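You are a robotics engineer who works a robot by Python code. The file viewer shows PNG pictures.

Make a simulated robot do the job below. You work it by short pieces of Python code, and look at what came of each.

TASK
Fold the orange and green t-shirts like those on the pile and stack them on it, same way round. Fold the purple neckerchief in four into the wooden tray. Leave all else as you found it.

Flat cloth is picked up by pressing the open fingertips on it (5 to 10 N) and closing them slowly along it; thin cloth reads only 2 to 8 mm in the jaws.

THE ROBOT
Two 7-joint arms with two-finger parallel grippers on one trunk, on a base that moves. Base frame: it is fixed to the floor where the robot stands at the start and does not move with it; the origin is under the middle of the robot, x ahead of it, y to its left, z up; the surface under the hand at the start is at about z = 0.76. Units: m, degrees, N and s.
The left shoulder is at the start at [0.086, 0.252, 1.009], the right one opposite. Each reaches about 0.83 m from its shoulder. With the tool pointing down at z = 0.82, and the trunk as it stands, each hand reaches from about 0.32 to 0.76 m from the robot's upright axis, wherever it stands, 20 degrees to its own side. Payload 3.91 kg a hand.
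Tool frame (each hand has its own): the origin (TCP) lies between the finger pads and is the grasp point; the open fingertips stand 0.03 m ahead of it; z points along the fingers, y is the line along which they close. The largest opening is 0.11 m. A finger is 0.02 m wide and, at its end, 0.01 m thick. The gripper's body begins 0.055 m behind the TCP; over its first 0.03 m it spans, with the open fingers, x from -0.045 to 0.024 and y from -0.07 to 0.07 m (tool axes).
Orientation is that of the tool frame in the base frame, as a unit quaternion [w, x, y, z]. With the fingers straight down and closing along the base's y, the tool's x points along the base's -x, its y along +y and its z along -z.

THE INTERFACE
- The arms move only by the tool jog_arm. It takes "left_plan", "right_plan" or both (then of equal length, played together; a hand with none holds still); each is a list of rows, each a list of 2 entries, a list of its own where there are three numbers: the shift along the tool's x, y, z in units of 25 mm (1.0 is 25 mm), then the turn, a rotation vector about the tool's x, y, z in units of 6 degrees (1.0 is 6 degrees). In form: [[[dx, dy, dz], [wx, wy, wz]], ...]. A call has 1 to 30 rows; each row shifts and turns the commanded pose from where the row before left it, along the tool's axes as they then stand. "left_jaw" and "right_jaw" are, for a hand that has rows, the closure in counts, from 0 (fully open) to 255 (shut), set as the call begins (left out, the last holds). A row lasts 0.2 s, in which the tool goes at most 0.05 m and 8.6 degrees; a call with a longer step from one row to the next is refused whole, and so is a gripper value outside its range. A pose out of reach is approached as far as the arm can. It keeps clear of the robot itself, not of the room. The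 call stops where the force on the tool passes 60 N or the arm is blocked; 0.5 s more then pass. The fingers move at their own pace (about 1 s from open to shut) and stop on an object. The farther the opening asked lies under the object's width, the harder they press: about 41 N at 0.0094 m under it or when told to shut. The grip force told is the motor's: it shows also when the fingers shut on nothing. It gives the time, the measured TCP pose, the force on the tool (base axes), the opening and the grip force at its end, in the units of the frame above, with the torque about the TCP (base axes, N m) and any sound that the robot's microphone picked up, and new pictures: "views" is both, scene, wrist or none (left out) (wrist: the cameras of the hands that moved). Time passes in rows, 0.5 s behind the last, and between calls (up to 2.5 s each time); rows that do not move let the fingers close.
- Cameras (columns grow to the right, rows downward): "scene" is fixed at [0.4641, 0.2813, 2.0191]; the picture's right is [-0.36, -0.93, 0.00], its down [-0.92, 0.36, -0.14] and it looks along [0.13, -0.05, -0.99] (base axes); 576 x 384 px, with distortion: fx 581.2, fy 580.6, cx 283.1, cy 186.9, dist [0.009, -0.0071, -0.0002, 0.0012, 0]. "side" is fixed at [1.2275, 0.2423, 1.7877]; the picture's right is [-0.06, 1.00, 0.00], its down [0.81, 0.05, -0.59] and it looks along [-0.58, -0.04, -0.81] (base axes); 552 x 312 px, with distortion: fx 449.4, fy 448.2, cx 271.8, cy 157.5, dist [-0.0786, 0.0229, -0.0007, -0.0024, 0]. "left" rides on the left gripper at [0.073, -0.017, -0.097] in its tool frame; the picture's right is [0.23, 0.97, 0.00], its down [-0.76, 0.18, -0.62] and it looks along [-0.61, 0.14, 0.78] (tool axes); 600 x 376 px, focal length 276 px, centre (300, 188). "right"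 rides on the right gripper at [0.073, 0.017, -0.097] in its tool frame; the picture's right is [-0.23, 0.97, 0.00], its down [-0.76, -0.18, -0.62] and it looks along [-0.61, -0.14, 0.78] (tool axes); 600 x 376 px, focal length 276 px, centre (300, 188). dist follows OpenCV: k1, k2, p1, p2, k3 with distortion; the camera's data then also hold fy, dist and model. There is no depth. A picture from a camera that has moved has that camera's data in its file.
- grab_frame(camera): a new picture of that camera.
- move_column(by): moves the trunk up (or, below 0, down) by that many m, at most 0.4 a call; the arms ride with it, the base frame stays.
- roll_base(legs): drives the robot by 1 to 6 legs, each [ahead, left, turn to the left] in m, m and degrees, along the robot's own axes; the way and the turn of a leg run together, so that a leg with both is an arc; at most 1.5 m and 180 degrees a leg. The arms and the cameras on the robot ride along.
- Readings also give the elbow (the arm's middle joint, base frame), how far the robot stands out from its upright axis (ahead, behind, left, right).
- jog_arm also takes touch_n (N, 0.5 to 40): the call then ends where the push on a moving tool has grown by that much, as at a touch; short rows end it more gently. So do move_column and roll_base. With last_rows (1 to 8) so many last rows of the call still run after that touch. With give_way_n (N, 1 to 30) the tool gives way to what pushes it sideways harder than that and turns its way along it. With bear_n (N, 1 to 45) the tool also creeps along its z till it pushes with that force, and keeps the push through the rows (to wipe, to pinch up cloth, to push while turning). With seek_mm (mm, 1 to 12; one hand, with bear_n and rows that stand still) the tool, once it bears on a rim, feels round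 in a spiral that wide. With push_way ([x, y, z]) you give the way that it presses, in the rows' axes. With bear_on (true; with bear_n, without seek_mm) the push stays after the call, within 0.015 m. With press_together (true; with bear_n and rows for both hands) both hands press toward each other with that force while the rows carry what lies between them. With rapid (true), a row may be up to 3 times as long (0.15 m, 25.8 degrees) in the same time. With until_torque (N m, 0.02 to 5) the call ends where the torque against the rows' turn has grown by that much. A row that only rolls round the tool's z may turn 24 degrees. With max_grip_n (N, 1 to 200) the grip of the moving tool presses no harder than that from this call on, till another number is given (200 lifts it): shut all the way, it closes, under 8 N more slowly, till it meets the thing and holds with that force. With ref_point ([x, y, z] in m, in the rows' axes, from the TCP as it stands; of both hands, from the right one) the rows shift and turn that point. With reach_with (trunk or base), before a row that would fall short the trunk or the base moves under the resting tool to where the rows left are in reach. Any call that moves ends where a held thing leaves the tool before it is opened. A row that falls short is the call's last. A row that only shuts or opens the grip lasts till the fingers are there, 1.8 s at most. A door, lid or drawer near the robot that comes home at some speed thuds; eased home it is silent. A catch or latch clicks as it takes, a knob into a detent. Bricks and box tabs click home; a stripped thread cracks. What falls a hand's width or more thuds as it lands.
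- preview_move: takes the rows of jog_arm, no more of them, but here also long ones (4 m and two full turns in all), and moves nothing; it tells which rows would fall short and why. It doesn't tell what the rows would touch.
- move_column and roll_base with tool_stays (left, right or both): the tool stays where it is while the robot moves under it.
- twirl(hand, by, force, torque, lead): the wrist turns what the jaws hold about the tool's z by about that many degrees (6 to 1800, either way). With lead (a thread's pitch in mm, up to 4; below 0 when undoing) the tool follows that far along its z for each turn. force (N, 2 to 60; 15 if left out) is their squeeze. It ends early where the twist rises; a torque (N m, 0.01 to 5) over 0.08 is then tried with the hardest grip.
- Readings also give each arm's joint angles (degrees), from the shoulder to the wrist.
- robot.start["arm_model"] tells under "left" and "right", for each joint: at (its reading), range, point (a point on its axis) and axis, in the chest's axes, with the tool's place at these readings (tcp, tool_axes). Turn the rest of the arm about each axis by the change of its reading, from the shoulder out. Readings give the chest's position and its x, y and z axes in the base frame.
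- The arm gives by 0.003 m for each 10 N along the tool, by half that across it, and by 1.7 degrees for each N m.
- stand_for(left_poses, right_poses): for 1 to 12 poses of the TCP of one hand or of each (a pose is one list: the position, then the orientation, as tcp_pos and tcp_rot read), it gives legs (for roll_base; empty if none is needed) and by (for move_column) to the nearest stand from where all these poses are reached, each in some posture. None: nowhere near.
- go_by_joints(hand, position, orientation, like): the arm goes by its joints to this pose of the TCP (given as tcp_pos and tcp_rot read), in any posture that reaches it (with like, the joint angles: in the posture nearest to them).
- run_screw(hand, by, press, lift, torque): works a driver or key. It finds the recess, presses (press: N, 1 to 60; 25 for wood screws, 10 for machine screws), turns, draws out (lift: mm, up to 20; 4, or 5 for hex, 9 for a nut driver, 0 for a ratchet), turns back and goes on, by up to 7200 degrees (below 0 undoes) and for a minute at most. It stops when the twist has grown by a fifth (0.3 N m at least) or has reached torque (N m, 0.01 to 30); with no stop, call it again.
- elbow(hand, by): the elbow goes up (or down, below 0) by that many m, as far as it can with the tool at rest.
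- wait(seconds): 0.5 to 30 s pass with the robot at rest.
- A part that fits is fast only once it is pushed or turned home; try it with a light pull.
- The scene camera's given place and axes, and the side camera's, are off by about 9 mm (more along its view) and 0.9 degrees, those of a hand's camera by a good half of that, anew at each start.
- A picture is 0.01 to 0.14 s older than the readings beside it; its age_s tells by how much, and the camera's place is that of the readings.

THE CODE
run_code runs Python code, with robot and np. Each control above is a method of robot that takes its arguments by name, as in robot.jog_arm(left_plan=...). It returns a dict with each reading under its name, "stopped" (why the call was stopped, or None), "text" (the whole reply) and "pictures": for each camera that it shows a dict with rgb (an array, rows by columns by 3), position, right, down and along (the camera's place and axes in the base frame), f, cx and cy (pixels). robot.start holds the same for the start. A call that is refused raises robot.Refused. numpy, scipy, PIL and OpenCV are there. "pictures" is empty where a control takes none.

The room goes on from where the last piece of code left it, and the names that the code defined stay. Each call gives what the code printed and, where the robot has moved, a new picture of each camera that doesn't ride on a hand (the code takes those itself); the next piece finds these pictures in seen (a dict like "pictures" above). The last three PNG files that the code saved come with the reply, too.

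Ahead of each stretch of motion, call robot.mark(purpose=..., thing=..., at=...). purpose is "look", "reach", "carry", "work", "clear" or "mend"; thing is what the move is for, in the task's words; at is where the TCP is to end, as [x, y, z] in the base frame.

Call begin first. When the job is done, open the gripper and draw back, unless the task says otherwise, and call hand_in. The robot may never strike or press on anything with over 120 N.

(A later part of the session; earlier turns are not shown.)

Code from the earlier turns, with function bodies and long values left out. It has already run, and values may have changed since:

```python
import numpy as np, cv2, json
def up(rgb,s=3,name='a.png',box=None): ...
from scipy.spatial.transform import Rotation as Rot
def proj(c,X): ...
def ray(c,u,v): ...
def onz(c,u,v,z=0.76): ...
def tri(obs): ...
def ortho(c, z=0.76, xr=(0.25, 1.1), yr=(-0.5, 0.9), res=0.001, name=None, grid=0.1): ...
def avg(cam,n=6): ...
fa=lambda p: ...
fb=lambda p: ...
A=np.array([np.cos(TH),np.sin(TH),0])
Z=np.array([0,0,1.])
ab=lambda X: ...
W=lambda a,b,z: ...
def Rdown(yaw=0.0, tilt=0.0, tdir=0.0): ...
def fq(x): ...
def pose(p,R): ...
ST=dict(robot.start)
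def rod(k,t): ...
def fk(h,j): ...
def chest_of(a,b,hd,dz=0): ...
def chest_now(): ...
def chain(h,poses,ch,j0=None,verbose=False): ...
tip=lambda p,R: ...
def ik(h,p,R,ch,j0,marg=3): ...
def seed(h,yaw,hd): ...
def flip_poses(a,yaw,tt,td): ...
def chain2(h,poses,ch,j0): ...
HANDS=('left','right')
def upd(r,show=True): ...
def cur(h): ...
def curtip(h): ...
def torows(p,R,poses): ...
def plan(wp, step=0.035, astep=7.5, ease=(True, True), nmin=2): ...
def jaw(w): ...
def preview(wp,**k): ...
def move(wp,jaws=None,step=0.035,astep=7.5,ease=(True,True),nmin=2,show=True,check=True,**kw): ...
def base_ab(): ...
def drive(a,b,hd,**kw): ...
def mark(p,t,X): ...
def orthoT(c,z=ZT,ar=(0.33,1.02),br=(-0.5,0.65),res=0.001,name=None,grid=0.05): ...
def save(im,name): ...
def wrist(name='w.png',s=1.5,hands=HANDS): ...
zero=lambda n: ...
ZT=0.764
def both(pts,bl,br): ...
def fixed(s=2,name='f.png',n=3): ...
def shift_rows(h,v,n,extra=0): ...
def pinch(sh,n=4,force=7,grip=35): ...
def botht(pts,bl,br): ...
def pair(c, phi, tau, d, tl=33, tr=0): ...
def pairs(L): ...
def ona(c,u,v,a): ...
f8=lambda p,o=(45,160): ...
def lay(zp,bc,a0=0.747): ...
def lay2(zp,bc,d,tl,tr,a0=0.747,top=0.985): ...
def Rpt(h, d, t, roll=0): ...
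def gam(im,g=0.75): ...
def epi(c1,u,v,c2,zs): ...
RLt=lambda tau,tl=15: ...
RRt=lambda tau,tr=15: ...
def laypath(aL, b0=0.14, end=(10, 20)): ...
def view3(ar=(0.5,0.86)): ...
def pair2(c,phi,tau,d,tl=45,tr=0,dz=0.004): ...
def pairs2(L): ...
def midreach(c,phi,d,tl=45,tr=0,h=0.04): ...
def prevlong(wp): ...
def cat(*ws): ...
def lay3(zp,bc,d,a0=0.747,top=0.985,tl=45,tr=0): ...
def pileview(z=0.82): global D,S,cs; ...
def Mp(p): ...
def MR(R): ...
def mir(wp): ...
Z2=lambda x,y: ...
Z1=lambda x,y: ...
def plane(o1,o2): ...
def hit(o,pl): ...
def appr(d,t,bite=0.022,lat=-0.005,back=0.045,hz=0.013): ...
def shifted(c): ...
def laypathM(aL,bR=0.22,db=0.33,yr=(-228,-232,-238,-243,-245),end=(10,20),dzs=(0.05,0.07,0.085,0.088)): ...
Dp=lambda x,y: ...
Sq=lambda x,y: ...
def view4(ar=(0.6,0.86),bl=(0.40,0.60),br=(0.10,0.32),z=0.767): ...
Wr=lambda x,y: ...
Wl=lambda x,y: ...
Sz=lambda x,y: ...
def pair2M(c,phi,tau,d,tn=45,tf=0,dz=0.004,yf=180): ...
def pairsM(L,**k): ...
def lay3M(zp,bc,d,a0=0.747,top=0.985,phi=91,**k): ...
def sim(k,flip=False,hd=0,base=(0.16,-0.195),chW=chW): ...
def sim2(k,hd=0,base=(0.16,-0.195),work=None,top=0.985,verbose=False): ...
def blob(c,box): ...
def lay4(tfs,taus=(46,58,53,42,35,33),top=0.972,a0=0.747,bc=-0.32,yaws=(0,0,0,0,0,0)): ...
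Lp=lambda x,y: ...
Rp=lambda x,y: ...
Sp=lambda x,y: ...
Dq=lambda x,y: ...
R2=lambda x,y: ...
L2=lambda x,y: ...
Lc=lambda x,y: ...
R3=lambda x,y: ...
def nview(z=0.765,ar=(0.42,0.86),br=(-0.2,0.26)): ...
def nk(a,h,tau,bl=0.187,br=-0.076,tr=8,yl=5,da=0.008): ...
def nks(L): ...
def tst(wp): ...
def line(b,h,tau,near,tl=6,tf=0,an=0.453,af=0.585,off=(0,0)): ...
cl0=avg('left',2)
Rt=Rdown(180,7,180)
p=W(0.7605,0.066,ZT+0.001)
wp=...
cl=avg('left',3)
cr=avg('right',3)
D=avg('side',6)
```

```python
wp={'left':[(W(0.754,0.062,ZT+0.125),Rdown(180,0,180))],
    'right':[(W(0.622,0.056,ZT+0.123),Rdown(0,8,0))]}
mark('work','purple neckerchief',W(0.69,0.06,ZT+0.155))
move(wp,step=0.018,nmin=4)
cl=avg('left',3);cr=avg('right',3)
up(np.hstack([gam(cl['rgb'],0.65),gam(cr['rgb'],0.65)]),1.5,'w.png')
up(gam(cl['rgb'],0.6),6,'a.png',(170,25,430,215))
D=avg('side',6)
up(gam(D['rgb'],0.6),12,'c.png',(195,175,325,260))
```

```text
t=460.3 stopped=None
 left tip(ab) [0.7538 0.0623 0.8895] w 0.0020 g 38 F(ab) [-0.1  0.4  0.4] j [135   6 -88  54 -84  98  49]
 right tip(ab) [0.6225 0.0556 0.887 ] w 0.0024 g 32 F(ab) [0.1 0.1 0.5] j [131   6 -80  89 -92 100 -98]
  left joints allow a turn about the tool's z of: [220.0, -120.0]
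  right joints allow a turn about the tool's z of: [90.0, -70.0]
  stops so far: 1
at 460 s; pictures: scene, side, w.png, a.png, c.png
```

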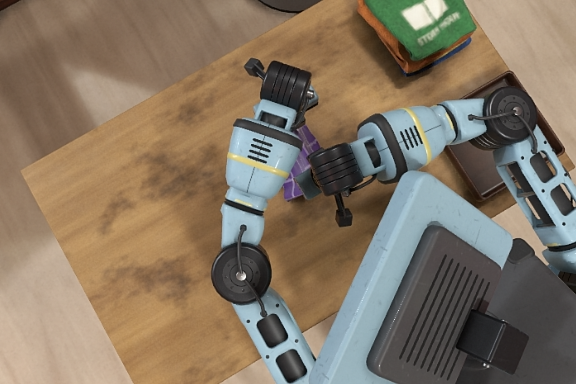

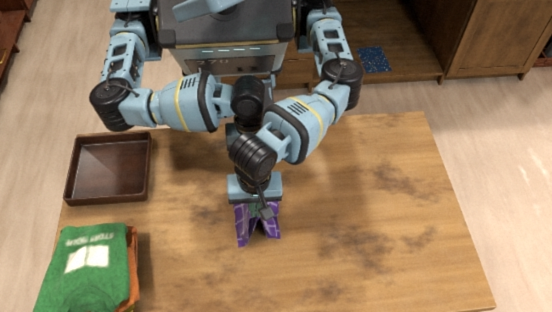

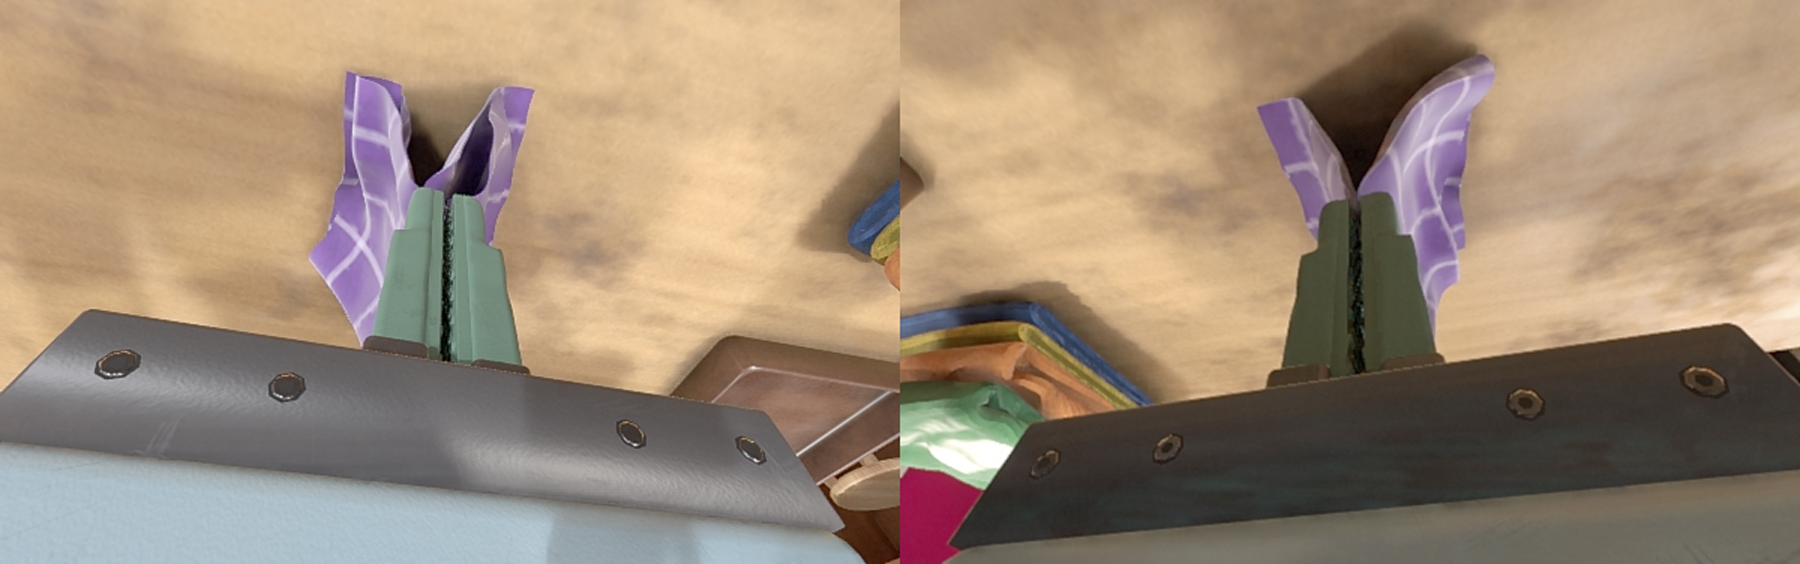

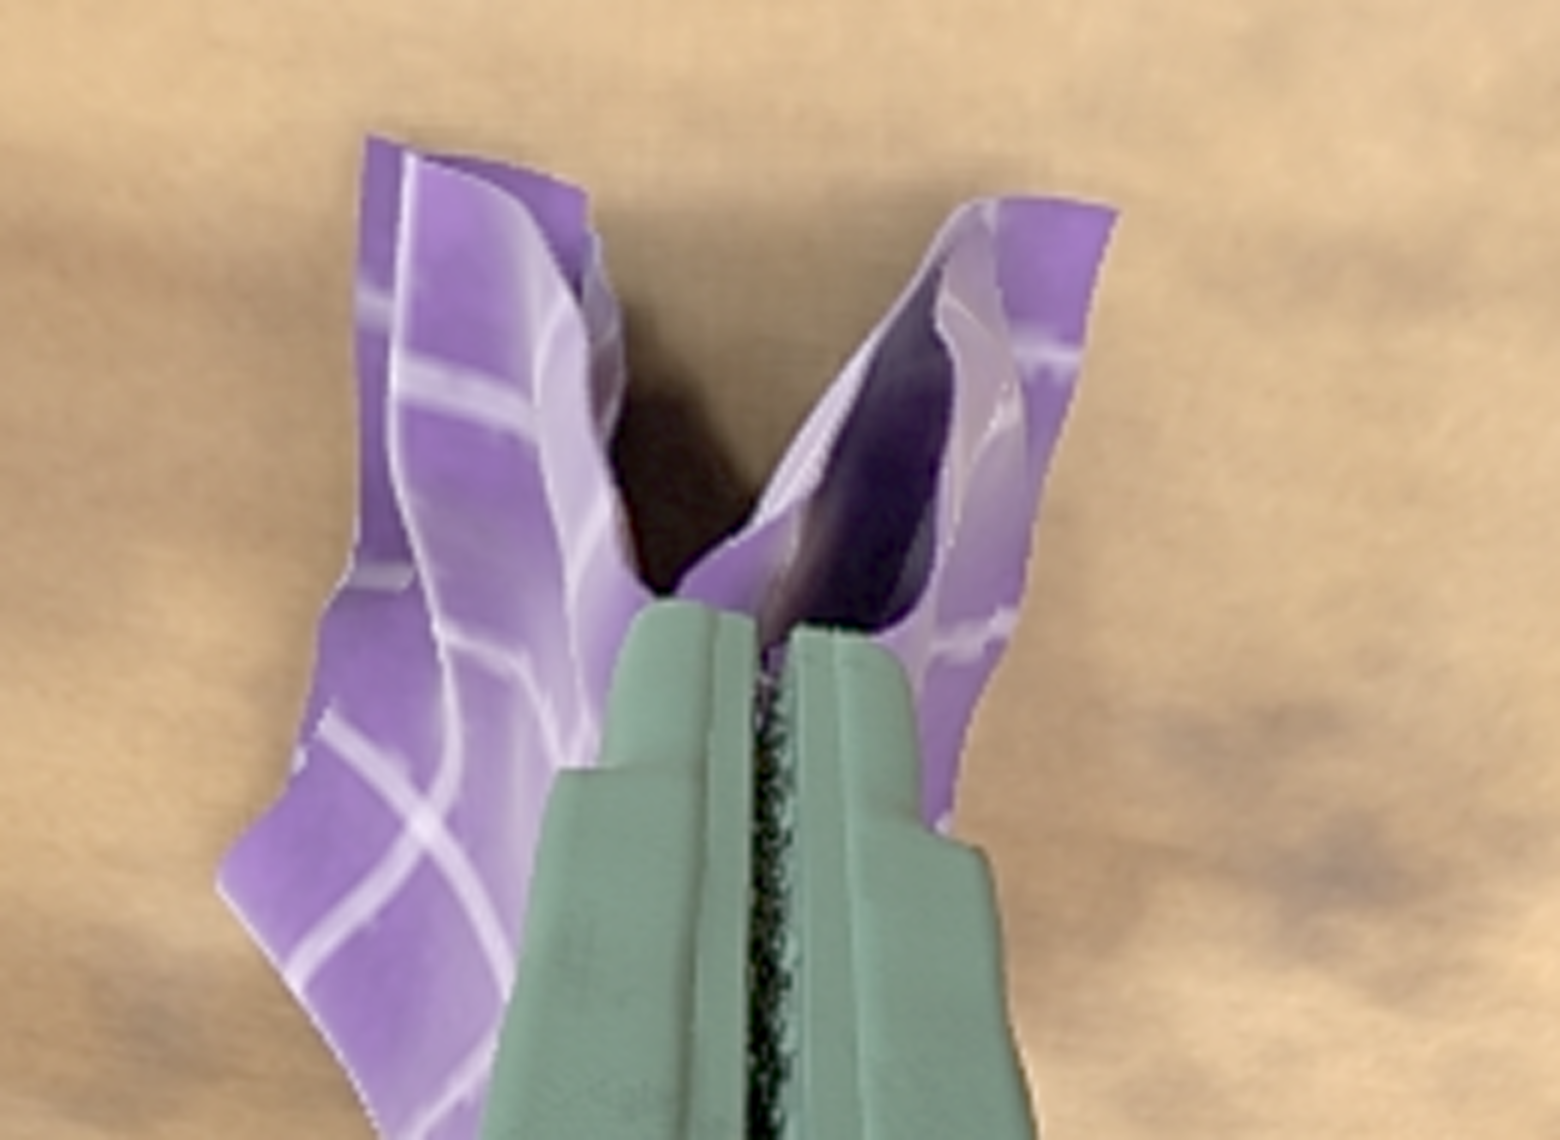

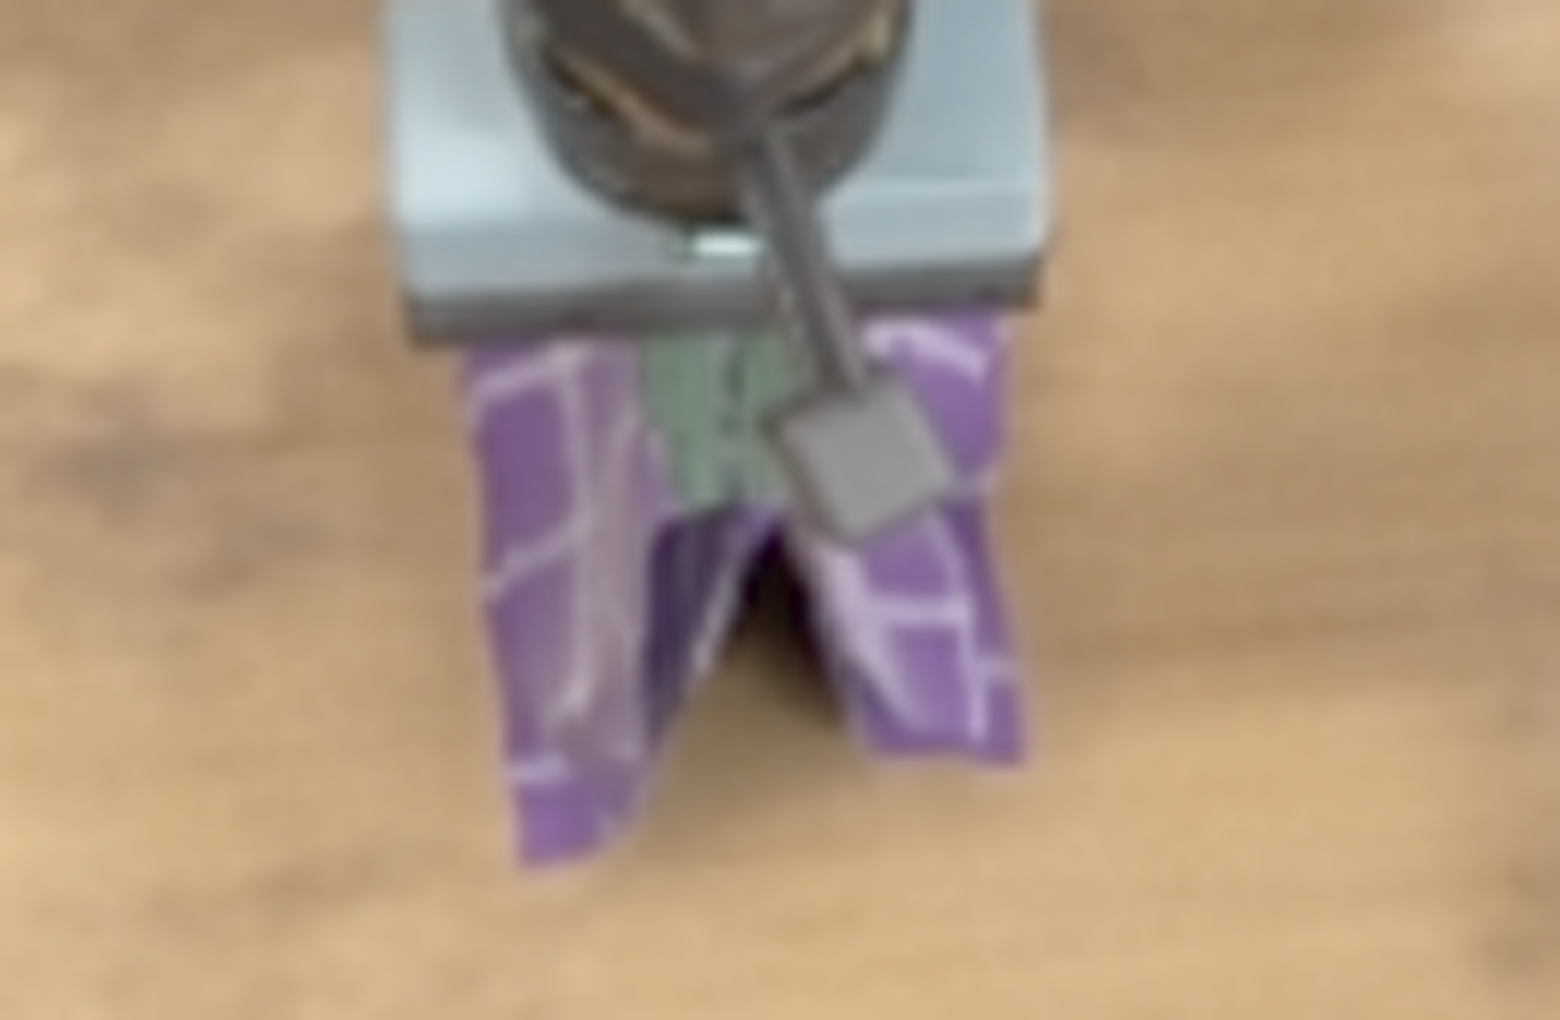

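```python
def ln(ac,b,h,tau,tl=9,d=0.132,db=0.005):
    G=Rot.from_rotvec(A*np.radians(tau))
    return {'right':(W(ac-d/2,b-db/2,ZT+h),G*Rdown(0,tl,0)),'left':(W(ac+d/2,b+db/2,ZT+h+0.002),G*Rdown(180,0,180))}
def lns(L):
    x=[ln(*l) for l in L];return {h:[v[h] for v in x] for h in HANDS}
b0=np.array(base_ab()[:2]);bs=np.array([0.06,-0.33]);off=b0-bs
L=[(0.675,0.062,0.158,1),(0.62,0.10,0.16,6),(0.519+off[0],-0.21+off[1],0.152,10)]
L2=[(0.519+off[0],b+off[1],h,t) for b,h,t in ((-0.24,0.125,12),(-0.28,0.112,14),(-0.33,0.085,15),(-0.365,0.05,15),(-0.393,0.018,15),(-0.408,0.018,12),(-0.40,0.10,5))]
t=tst(lns(L+L2));print(t)
if 'fall short' not in t:
    mark('carry','purple neckerchief',W(L[-1][0],L[-1][1],ZT+0.18))
    move(lns(L),step=0.022)
    cl=avg('left',2);cr=avg('right',2)
    up(np.hstack([gam(cl['rgb'],0.65),gam(cr['rgb'],0.65)]),1.5,'w.png')
    S,D=fixed(2.5)
```

```text
every row is in reach
t=462.7 stopped=None
 left tip(ab) [0.6406 0.1386 0.9174] w 0.0020 g 38 F(ab) [-0.3  0.2  0.7] j [145  24 -95  92 -76 102  68]
 right tip(ab) [0.5076 0.1332 0.9161] w 0.0024 g 33 F(ab) [0.  0.3 0.9] j [135  -1 -77 103 -89  92 -75]
  left joints allow a turn about the tool's z of: [240.0, -110.0]
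  right joints allow a turn about the tool's z of: [250.0, -90.0]
  stops so far: 1
at 464 s; pictures: scene, side, w.png, fs.png, fd.png
```

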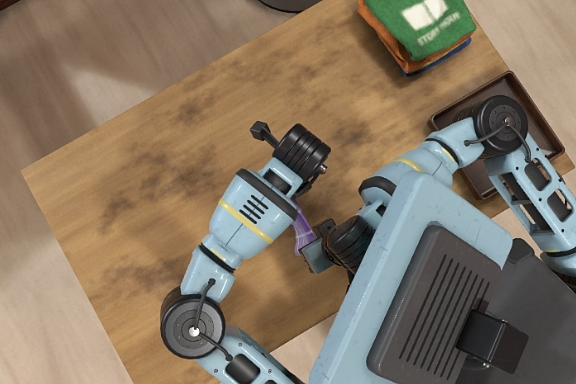

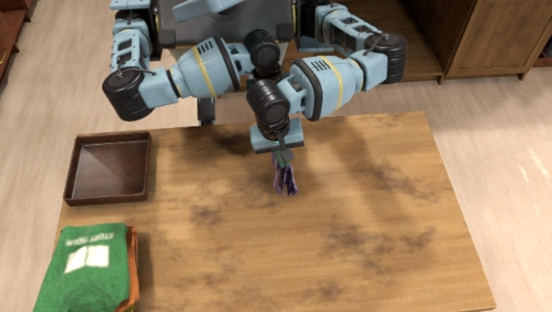

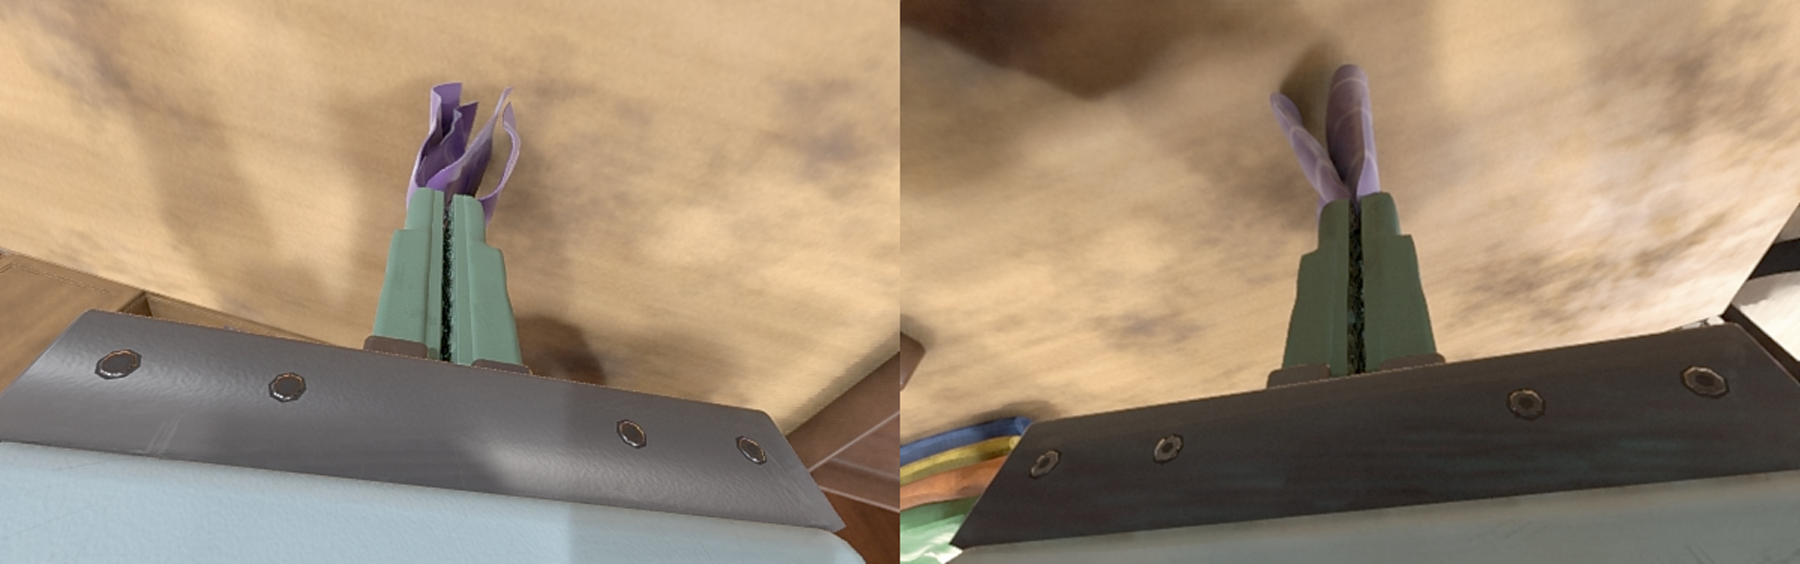

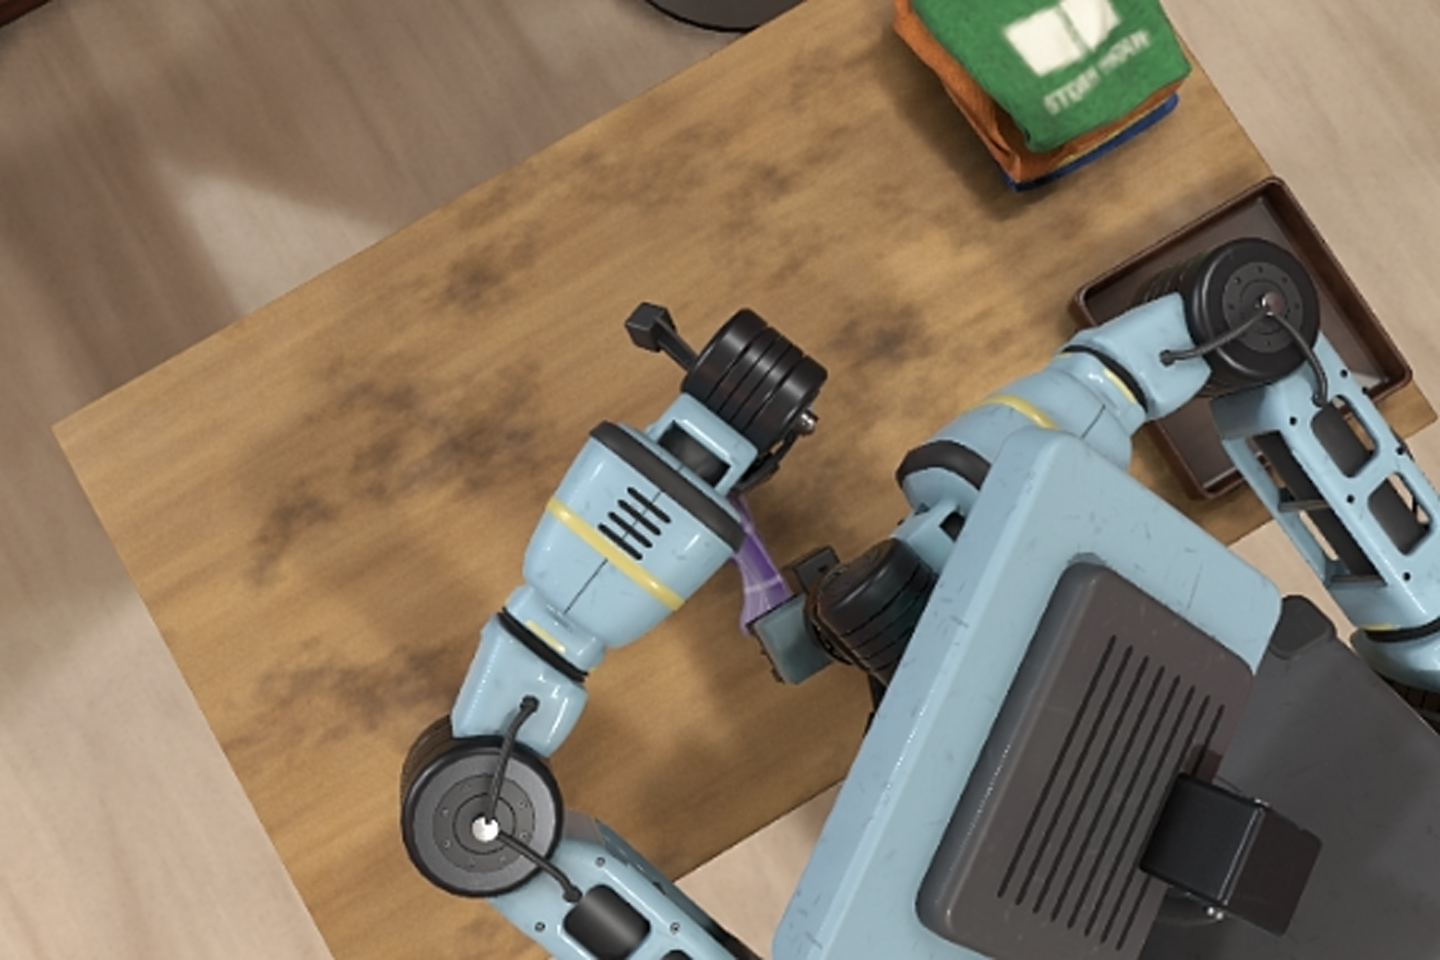

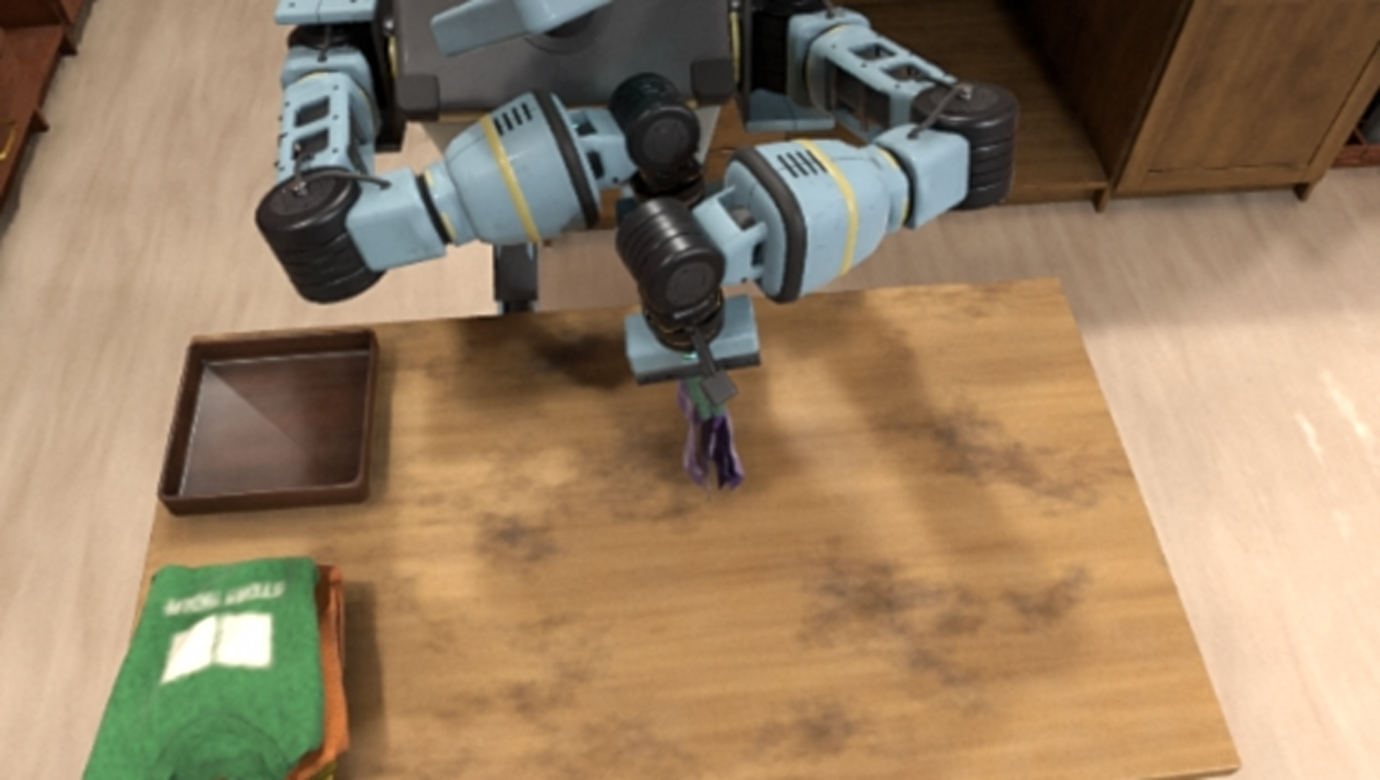

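```python
mark('carry','purple neckerchief',W(0.519,-0.21,ZT+0.18))
drive(0.06,-0.33,0)
cl=avg('left',2);cr=avg('right',2)
up(np.hstack([gam(cl['rgb'],0.65),gam(cr['rgb'],0.65)]),1.5,'w.png')
S,D=fixed(2.5)
```

```text
t=467.6 stopped=None
 left tip(ab) [ 0.5853 -0.1997  0.918 ] w 0.0020 g 38 F(ab) [0.1 0.5 0.7] j [145  24 -95  92 -76 102  68]
 right tip(ab) [ 0.453  -0.2057  0.9157] w 0.0024 g 33 F(ab) [0.  0.  0.6] j [135  -1 -77 103 -89  92 -75]
  stops so far: 1
base [ 0.058 -0.327  0.3  ] [0.62, 0.32, 0.42, 0.31]
at 469 s; pictures: scene, side, w.png, fs.png, fd.png
```

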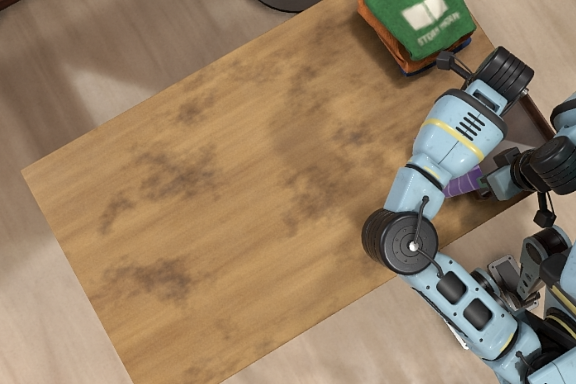

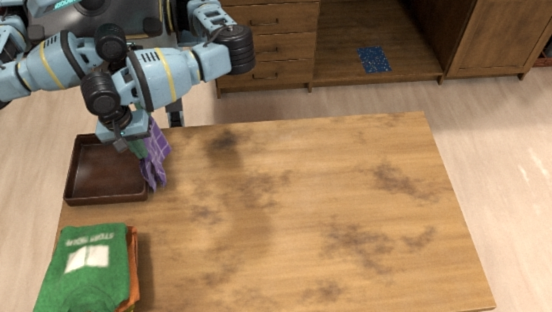

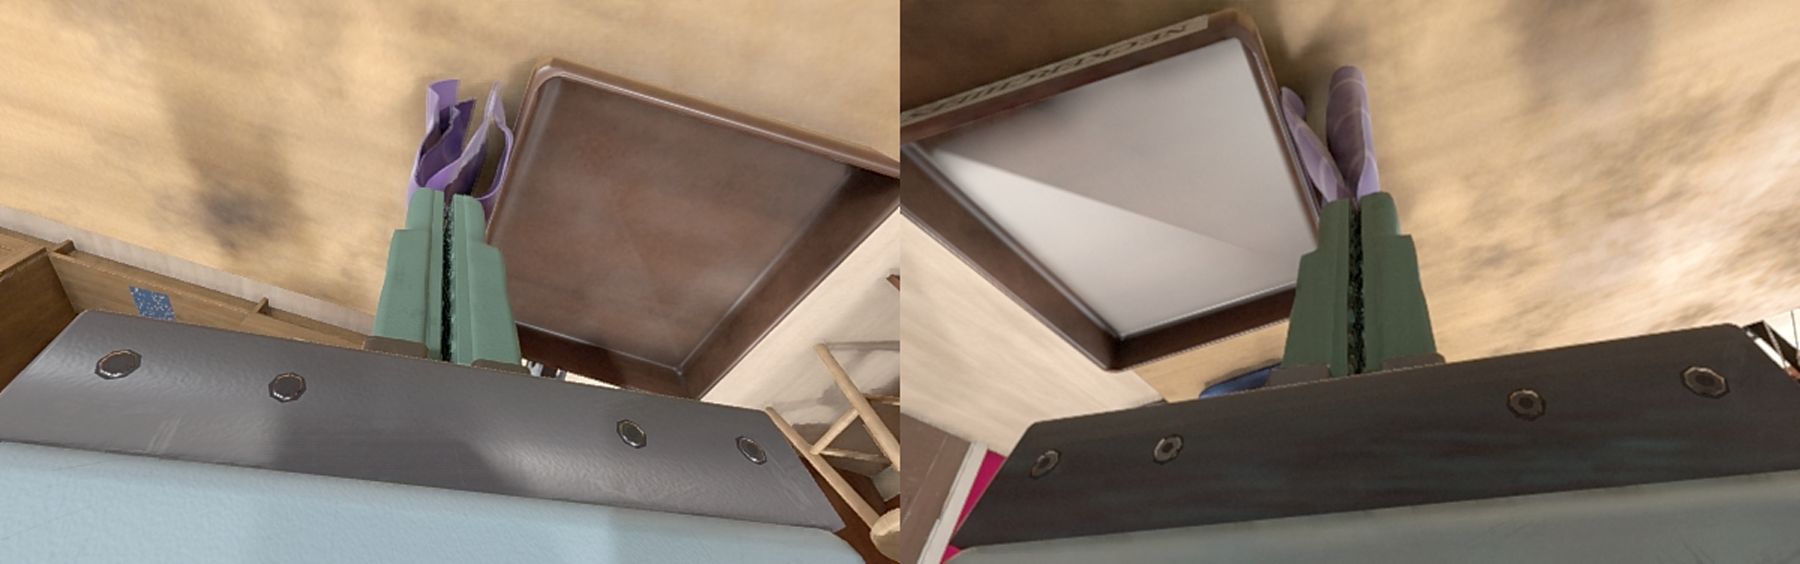

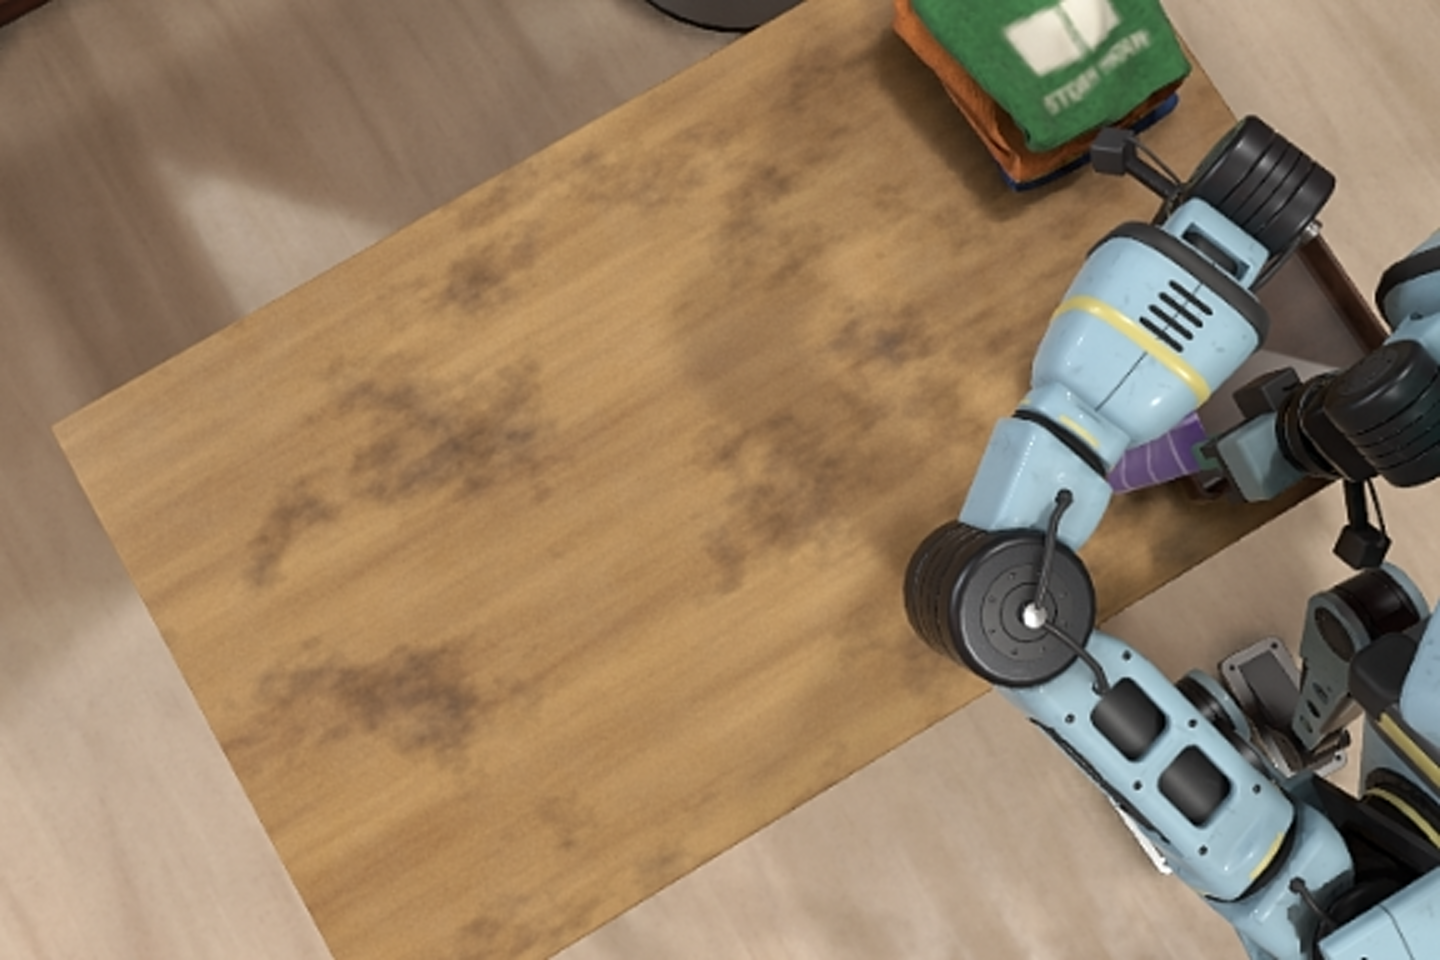

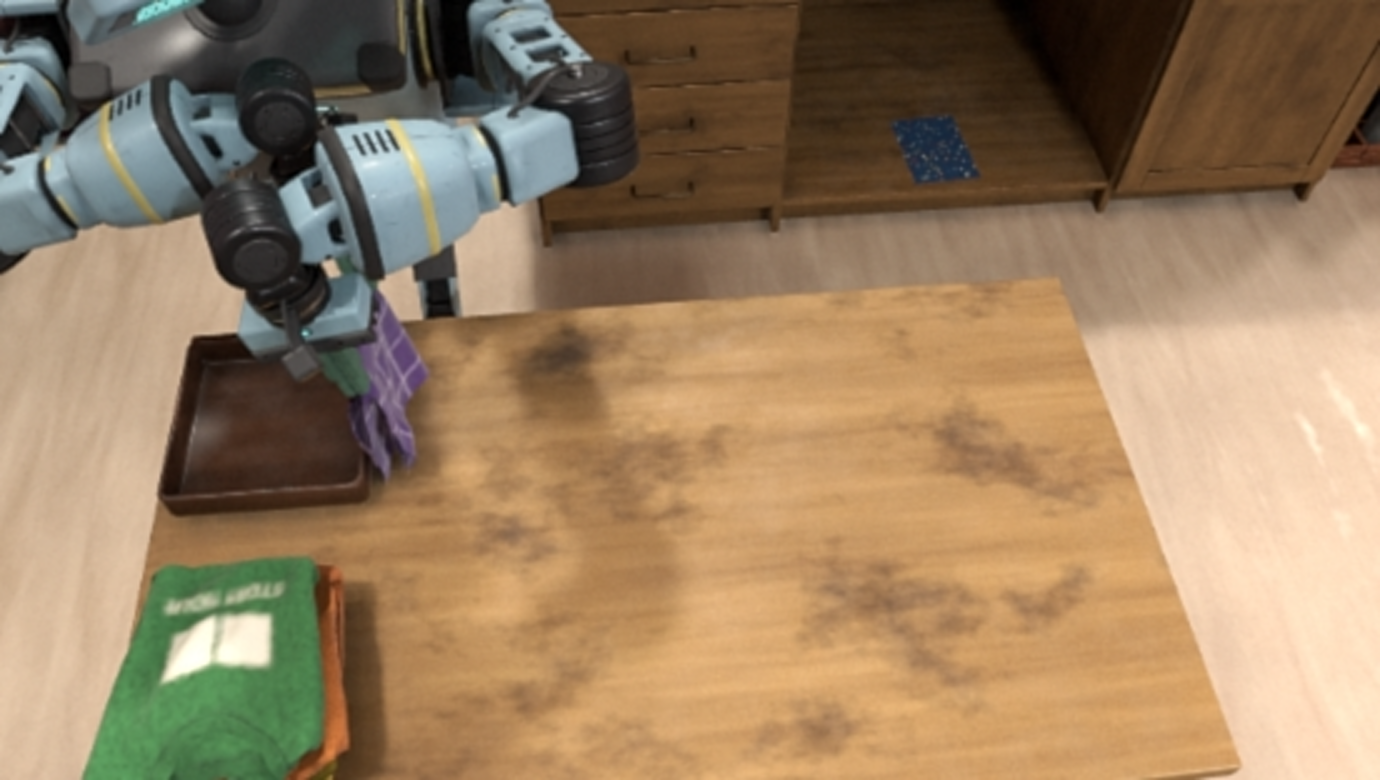

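```python
save(np.hstack([orthoT(cl,0.797,ar=(0.38,0.66),br=(-0.47,-0.14),res=0.0004,grid=0.02),orthoT(cr,0.797,ar=(0.38,0.66),br=(-0.47,-0.14),res=0.0004,grid=0.02)]),'o.png')
for uv in ((818,345),(770,410),(895,280)):
    print('chair foot',ab(onz(cl,uv[0]/1.5,uv[1]/1.5,0.0)).round(2))
print('elbow',ab(np.array(ST['right_elbow'])).round(2))
up(gam(cl['rgb'],0.6),8,'a.png',(250,40,380,170))
up(gam(D['rgb'],0.6),12,'c.png',(120,105,190,205))
```

```text
chair foot [ 0.03 -1.3   0.  ]
chair foot [-0.27 -1.38  0.  ]
chair foot [ 0.28 -1.31  0.  ]
elbow [ 0.47 -0.54  1.07]
at 469 s; pictures: o.png, a.png, c.png
```

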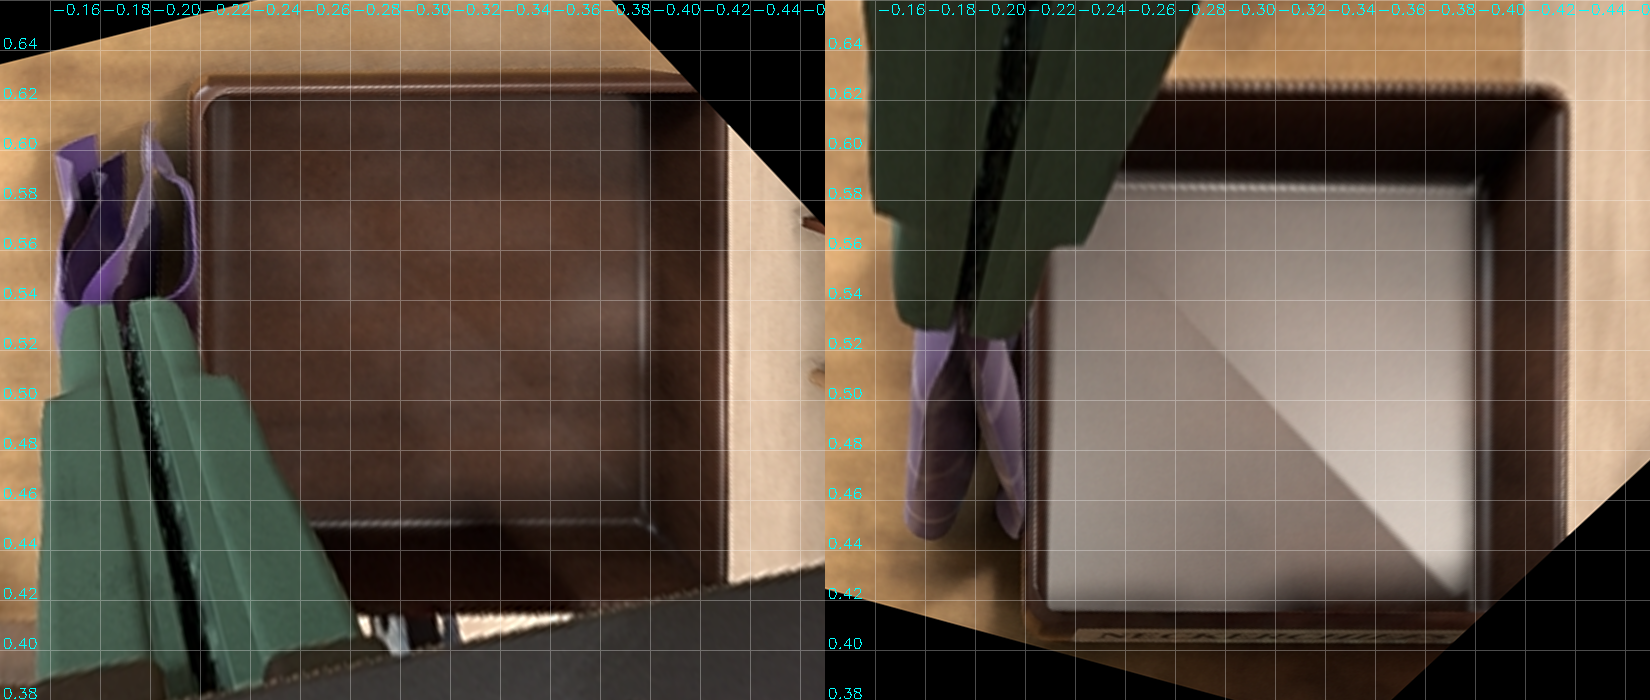

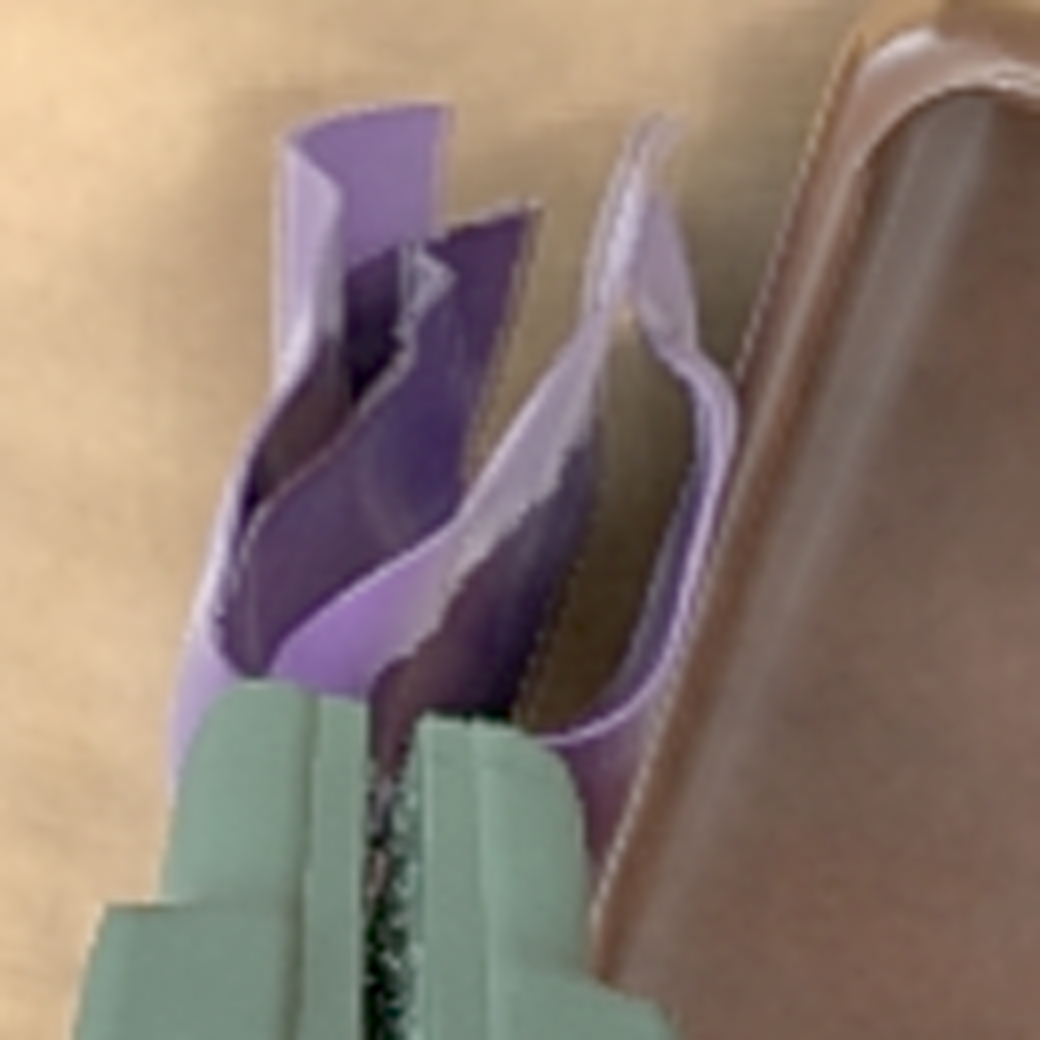

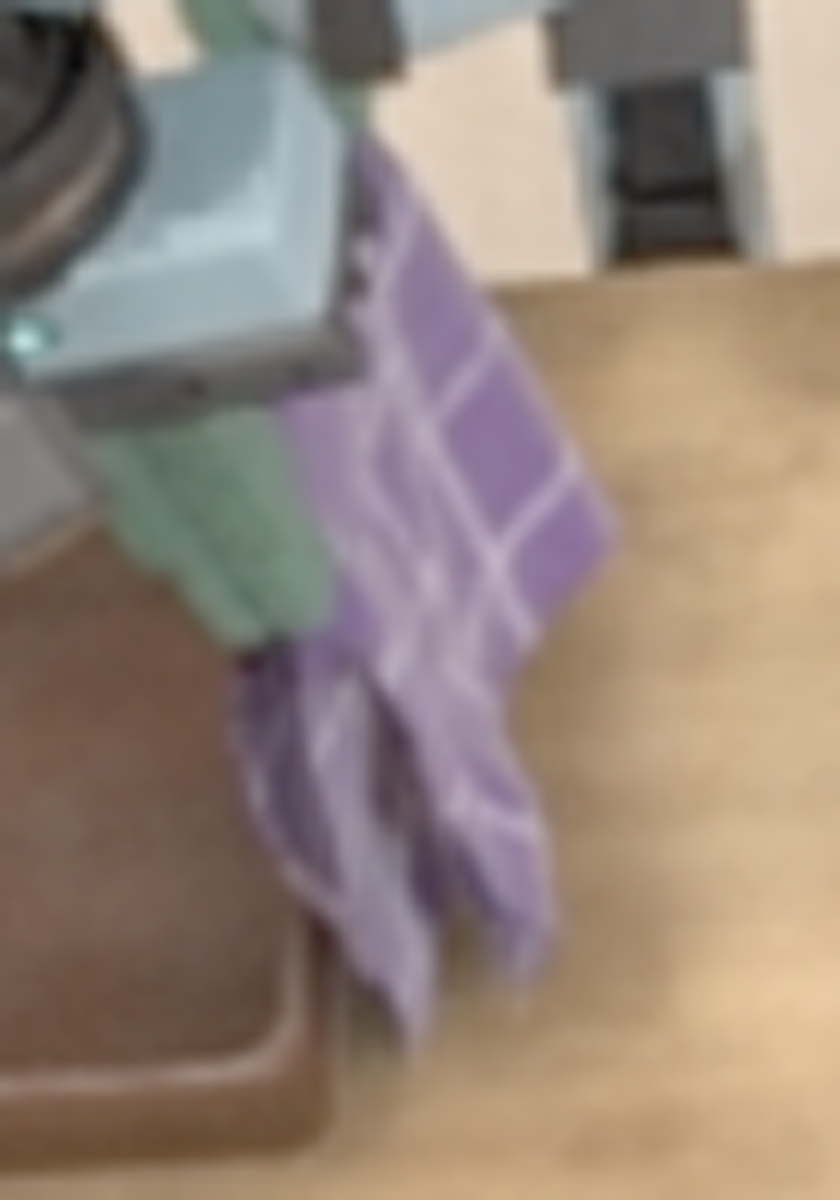

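```python
L2=[(0.517,b,h,t) for b,h,t in ((-0.237,0.13,12),(-0.282,0.113,14),(-0.33,0.086,16),(-0.368,0.052,17),(-0.397,0.02,17))]
mark('carry','purple neckerchief',W(0.517,-0.405,ZT+0.05))
move(lns(L2),step=0.018)
cl=avg('left',2);cr=avg('right',2)
up(np.hstack([gam(cl['rgb'],0.65),gam(cr['rgb'],0.65)]),1.5,'w.png')
S,D=fixed(2.5)
up(gam(D['rgb'],0.6),11,'c.png',(50,115,170,215))
```

```text
t=472.8 stopped=None
 left tip(ab) [ 0.5838 -0.3947  0.7856] w 0.0020 g 38 F(ab) [-0.2  0.3  0.9] j [128 -13 -95  60 -90 102  72]
 right tip(ab) [ 0.4513 -0.3996  0.7843] w 0.0024 g 32 F(ab) [0.2 0.7 0.8] j [ 117   41  -84  137 -105   80  -83]
  left joints allow a turn about the tool's z of: [240.0, -100.0]
  right joints allow a turn about the tool's z of: [270.0, -90.0]
  stops so far: 1
at 473 s; pictures: scene, side, fs.png, fd.png, c.png
```

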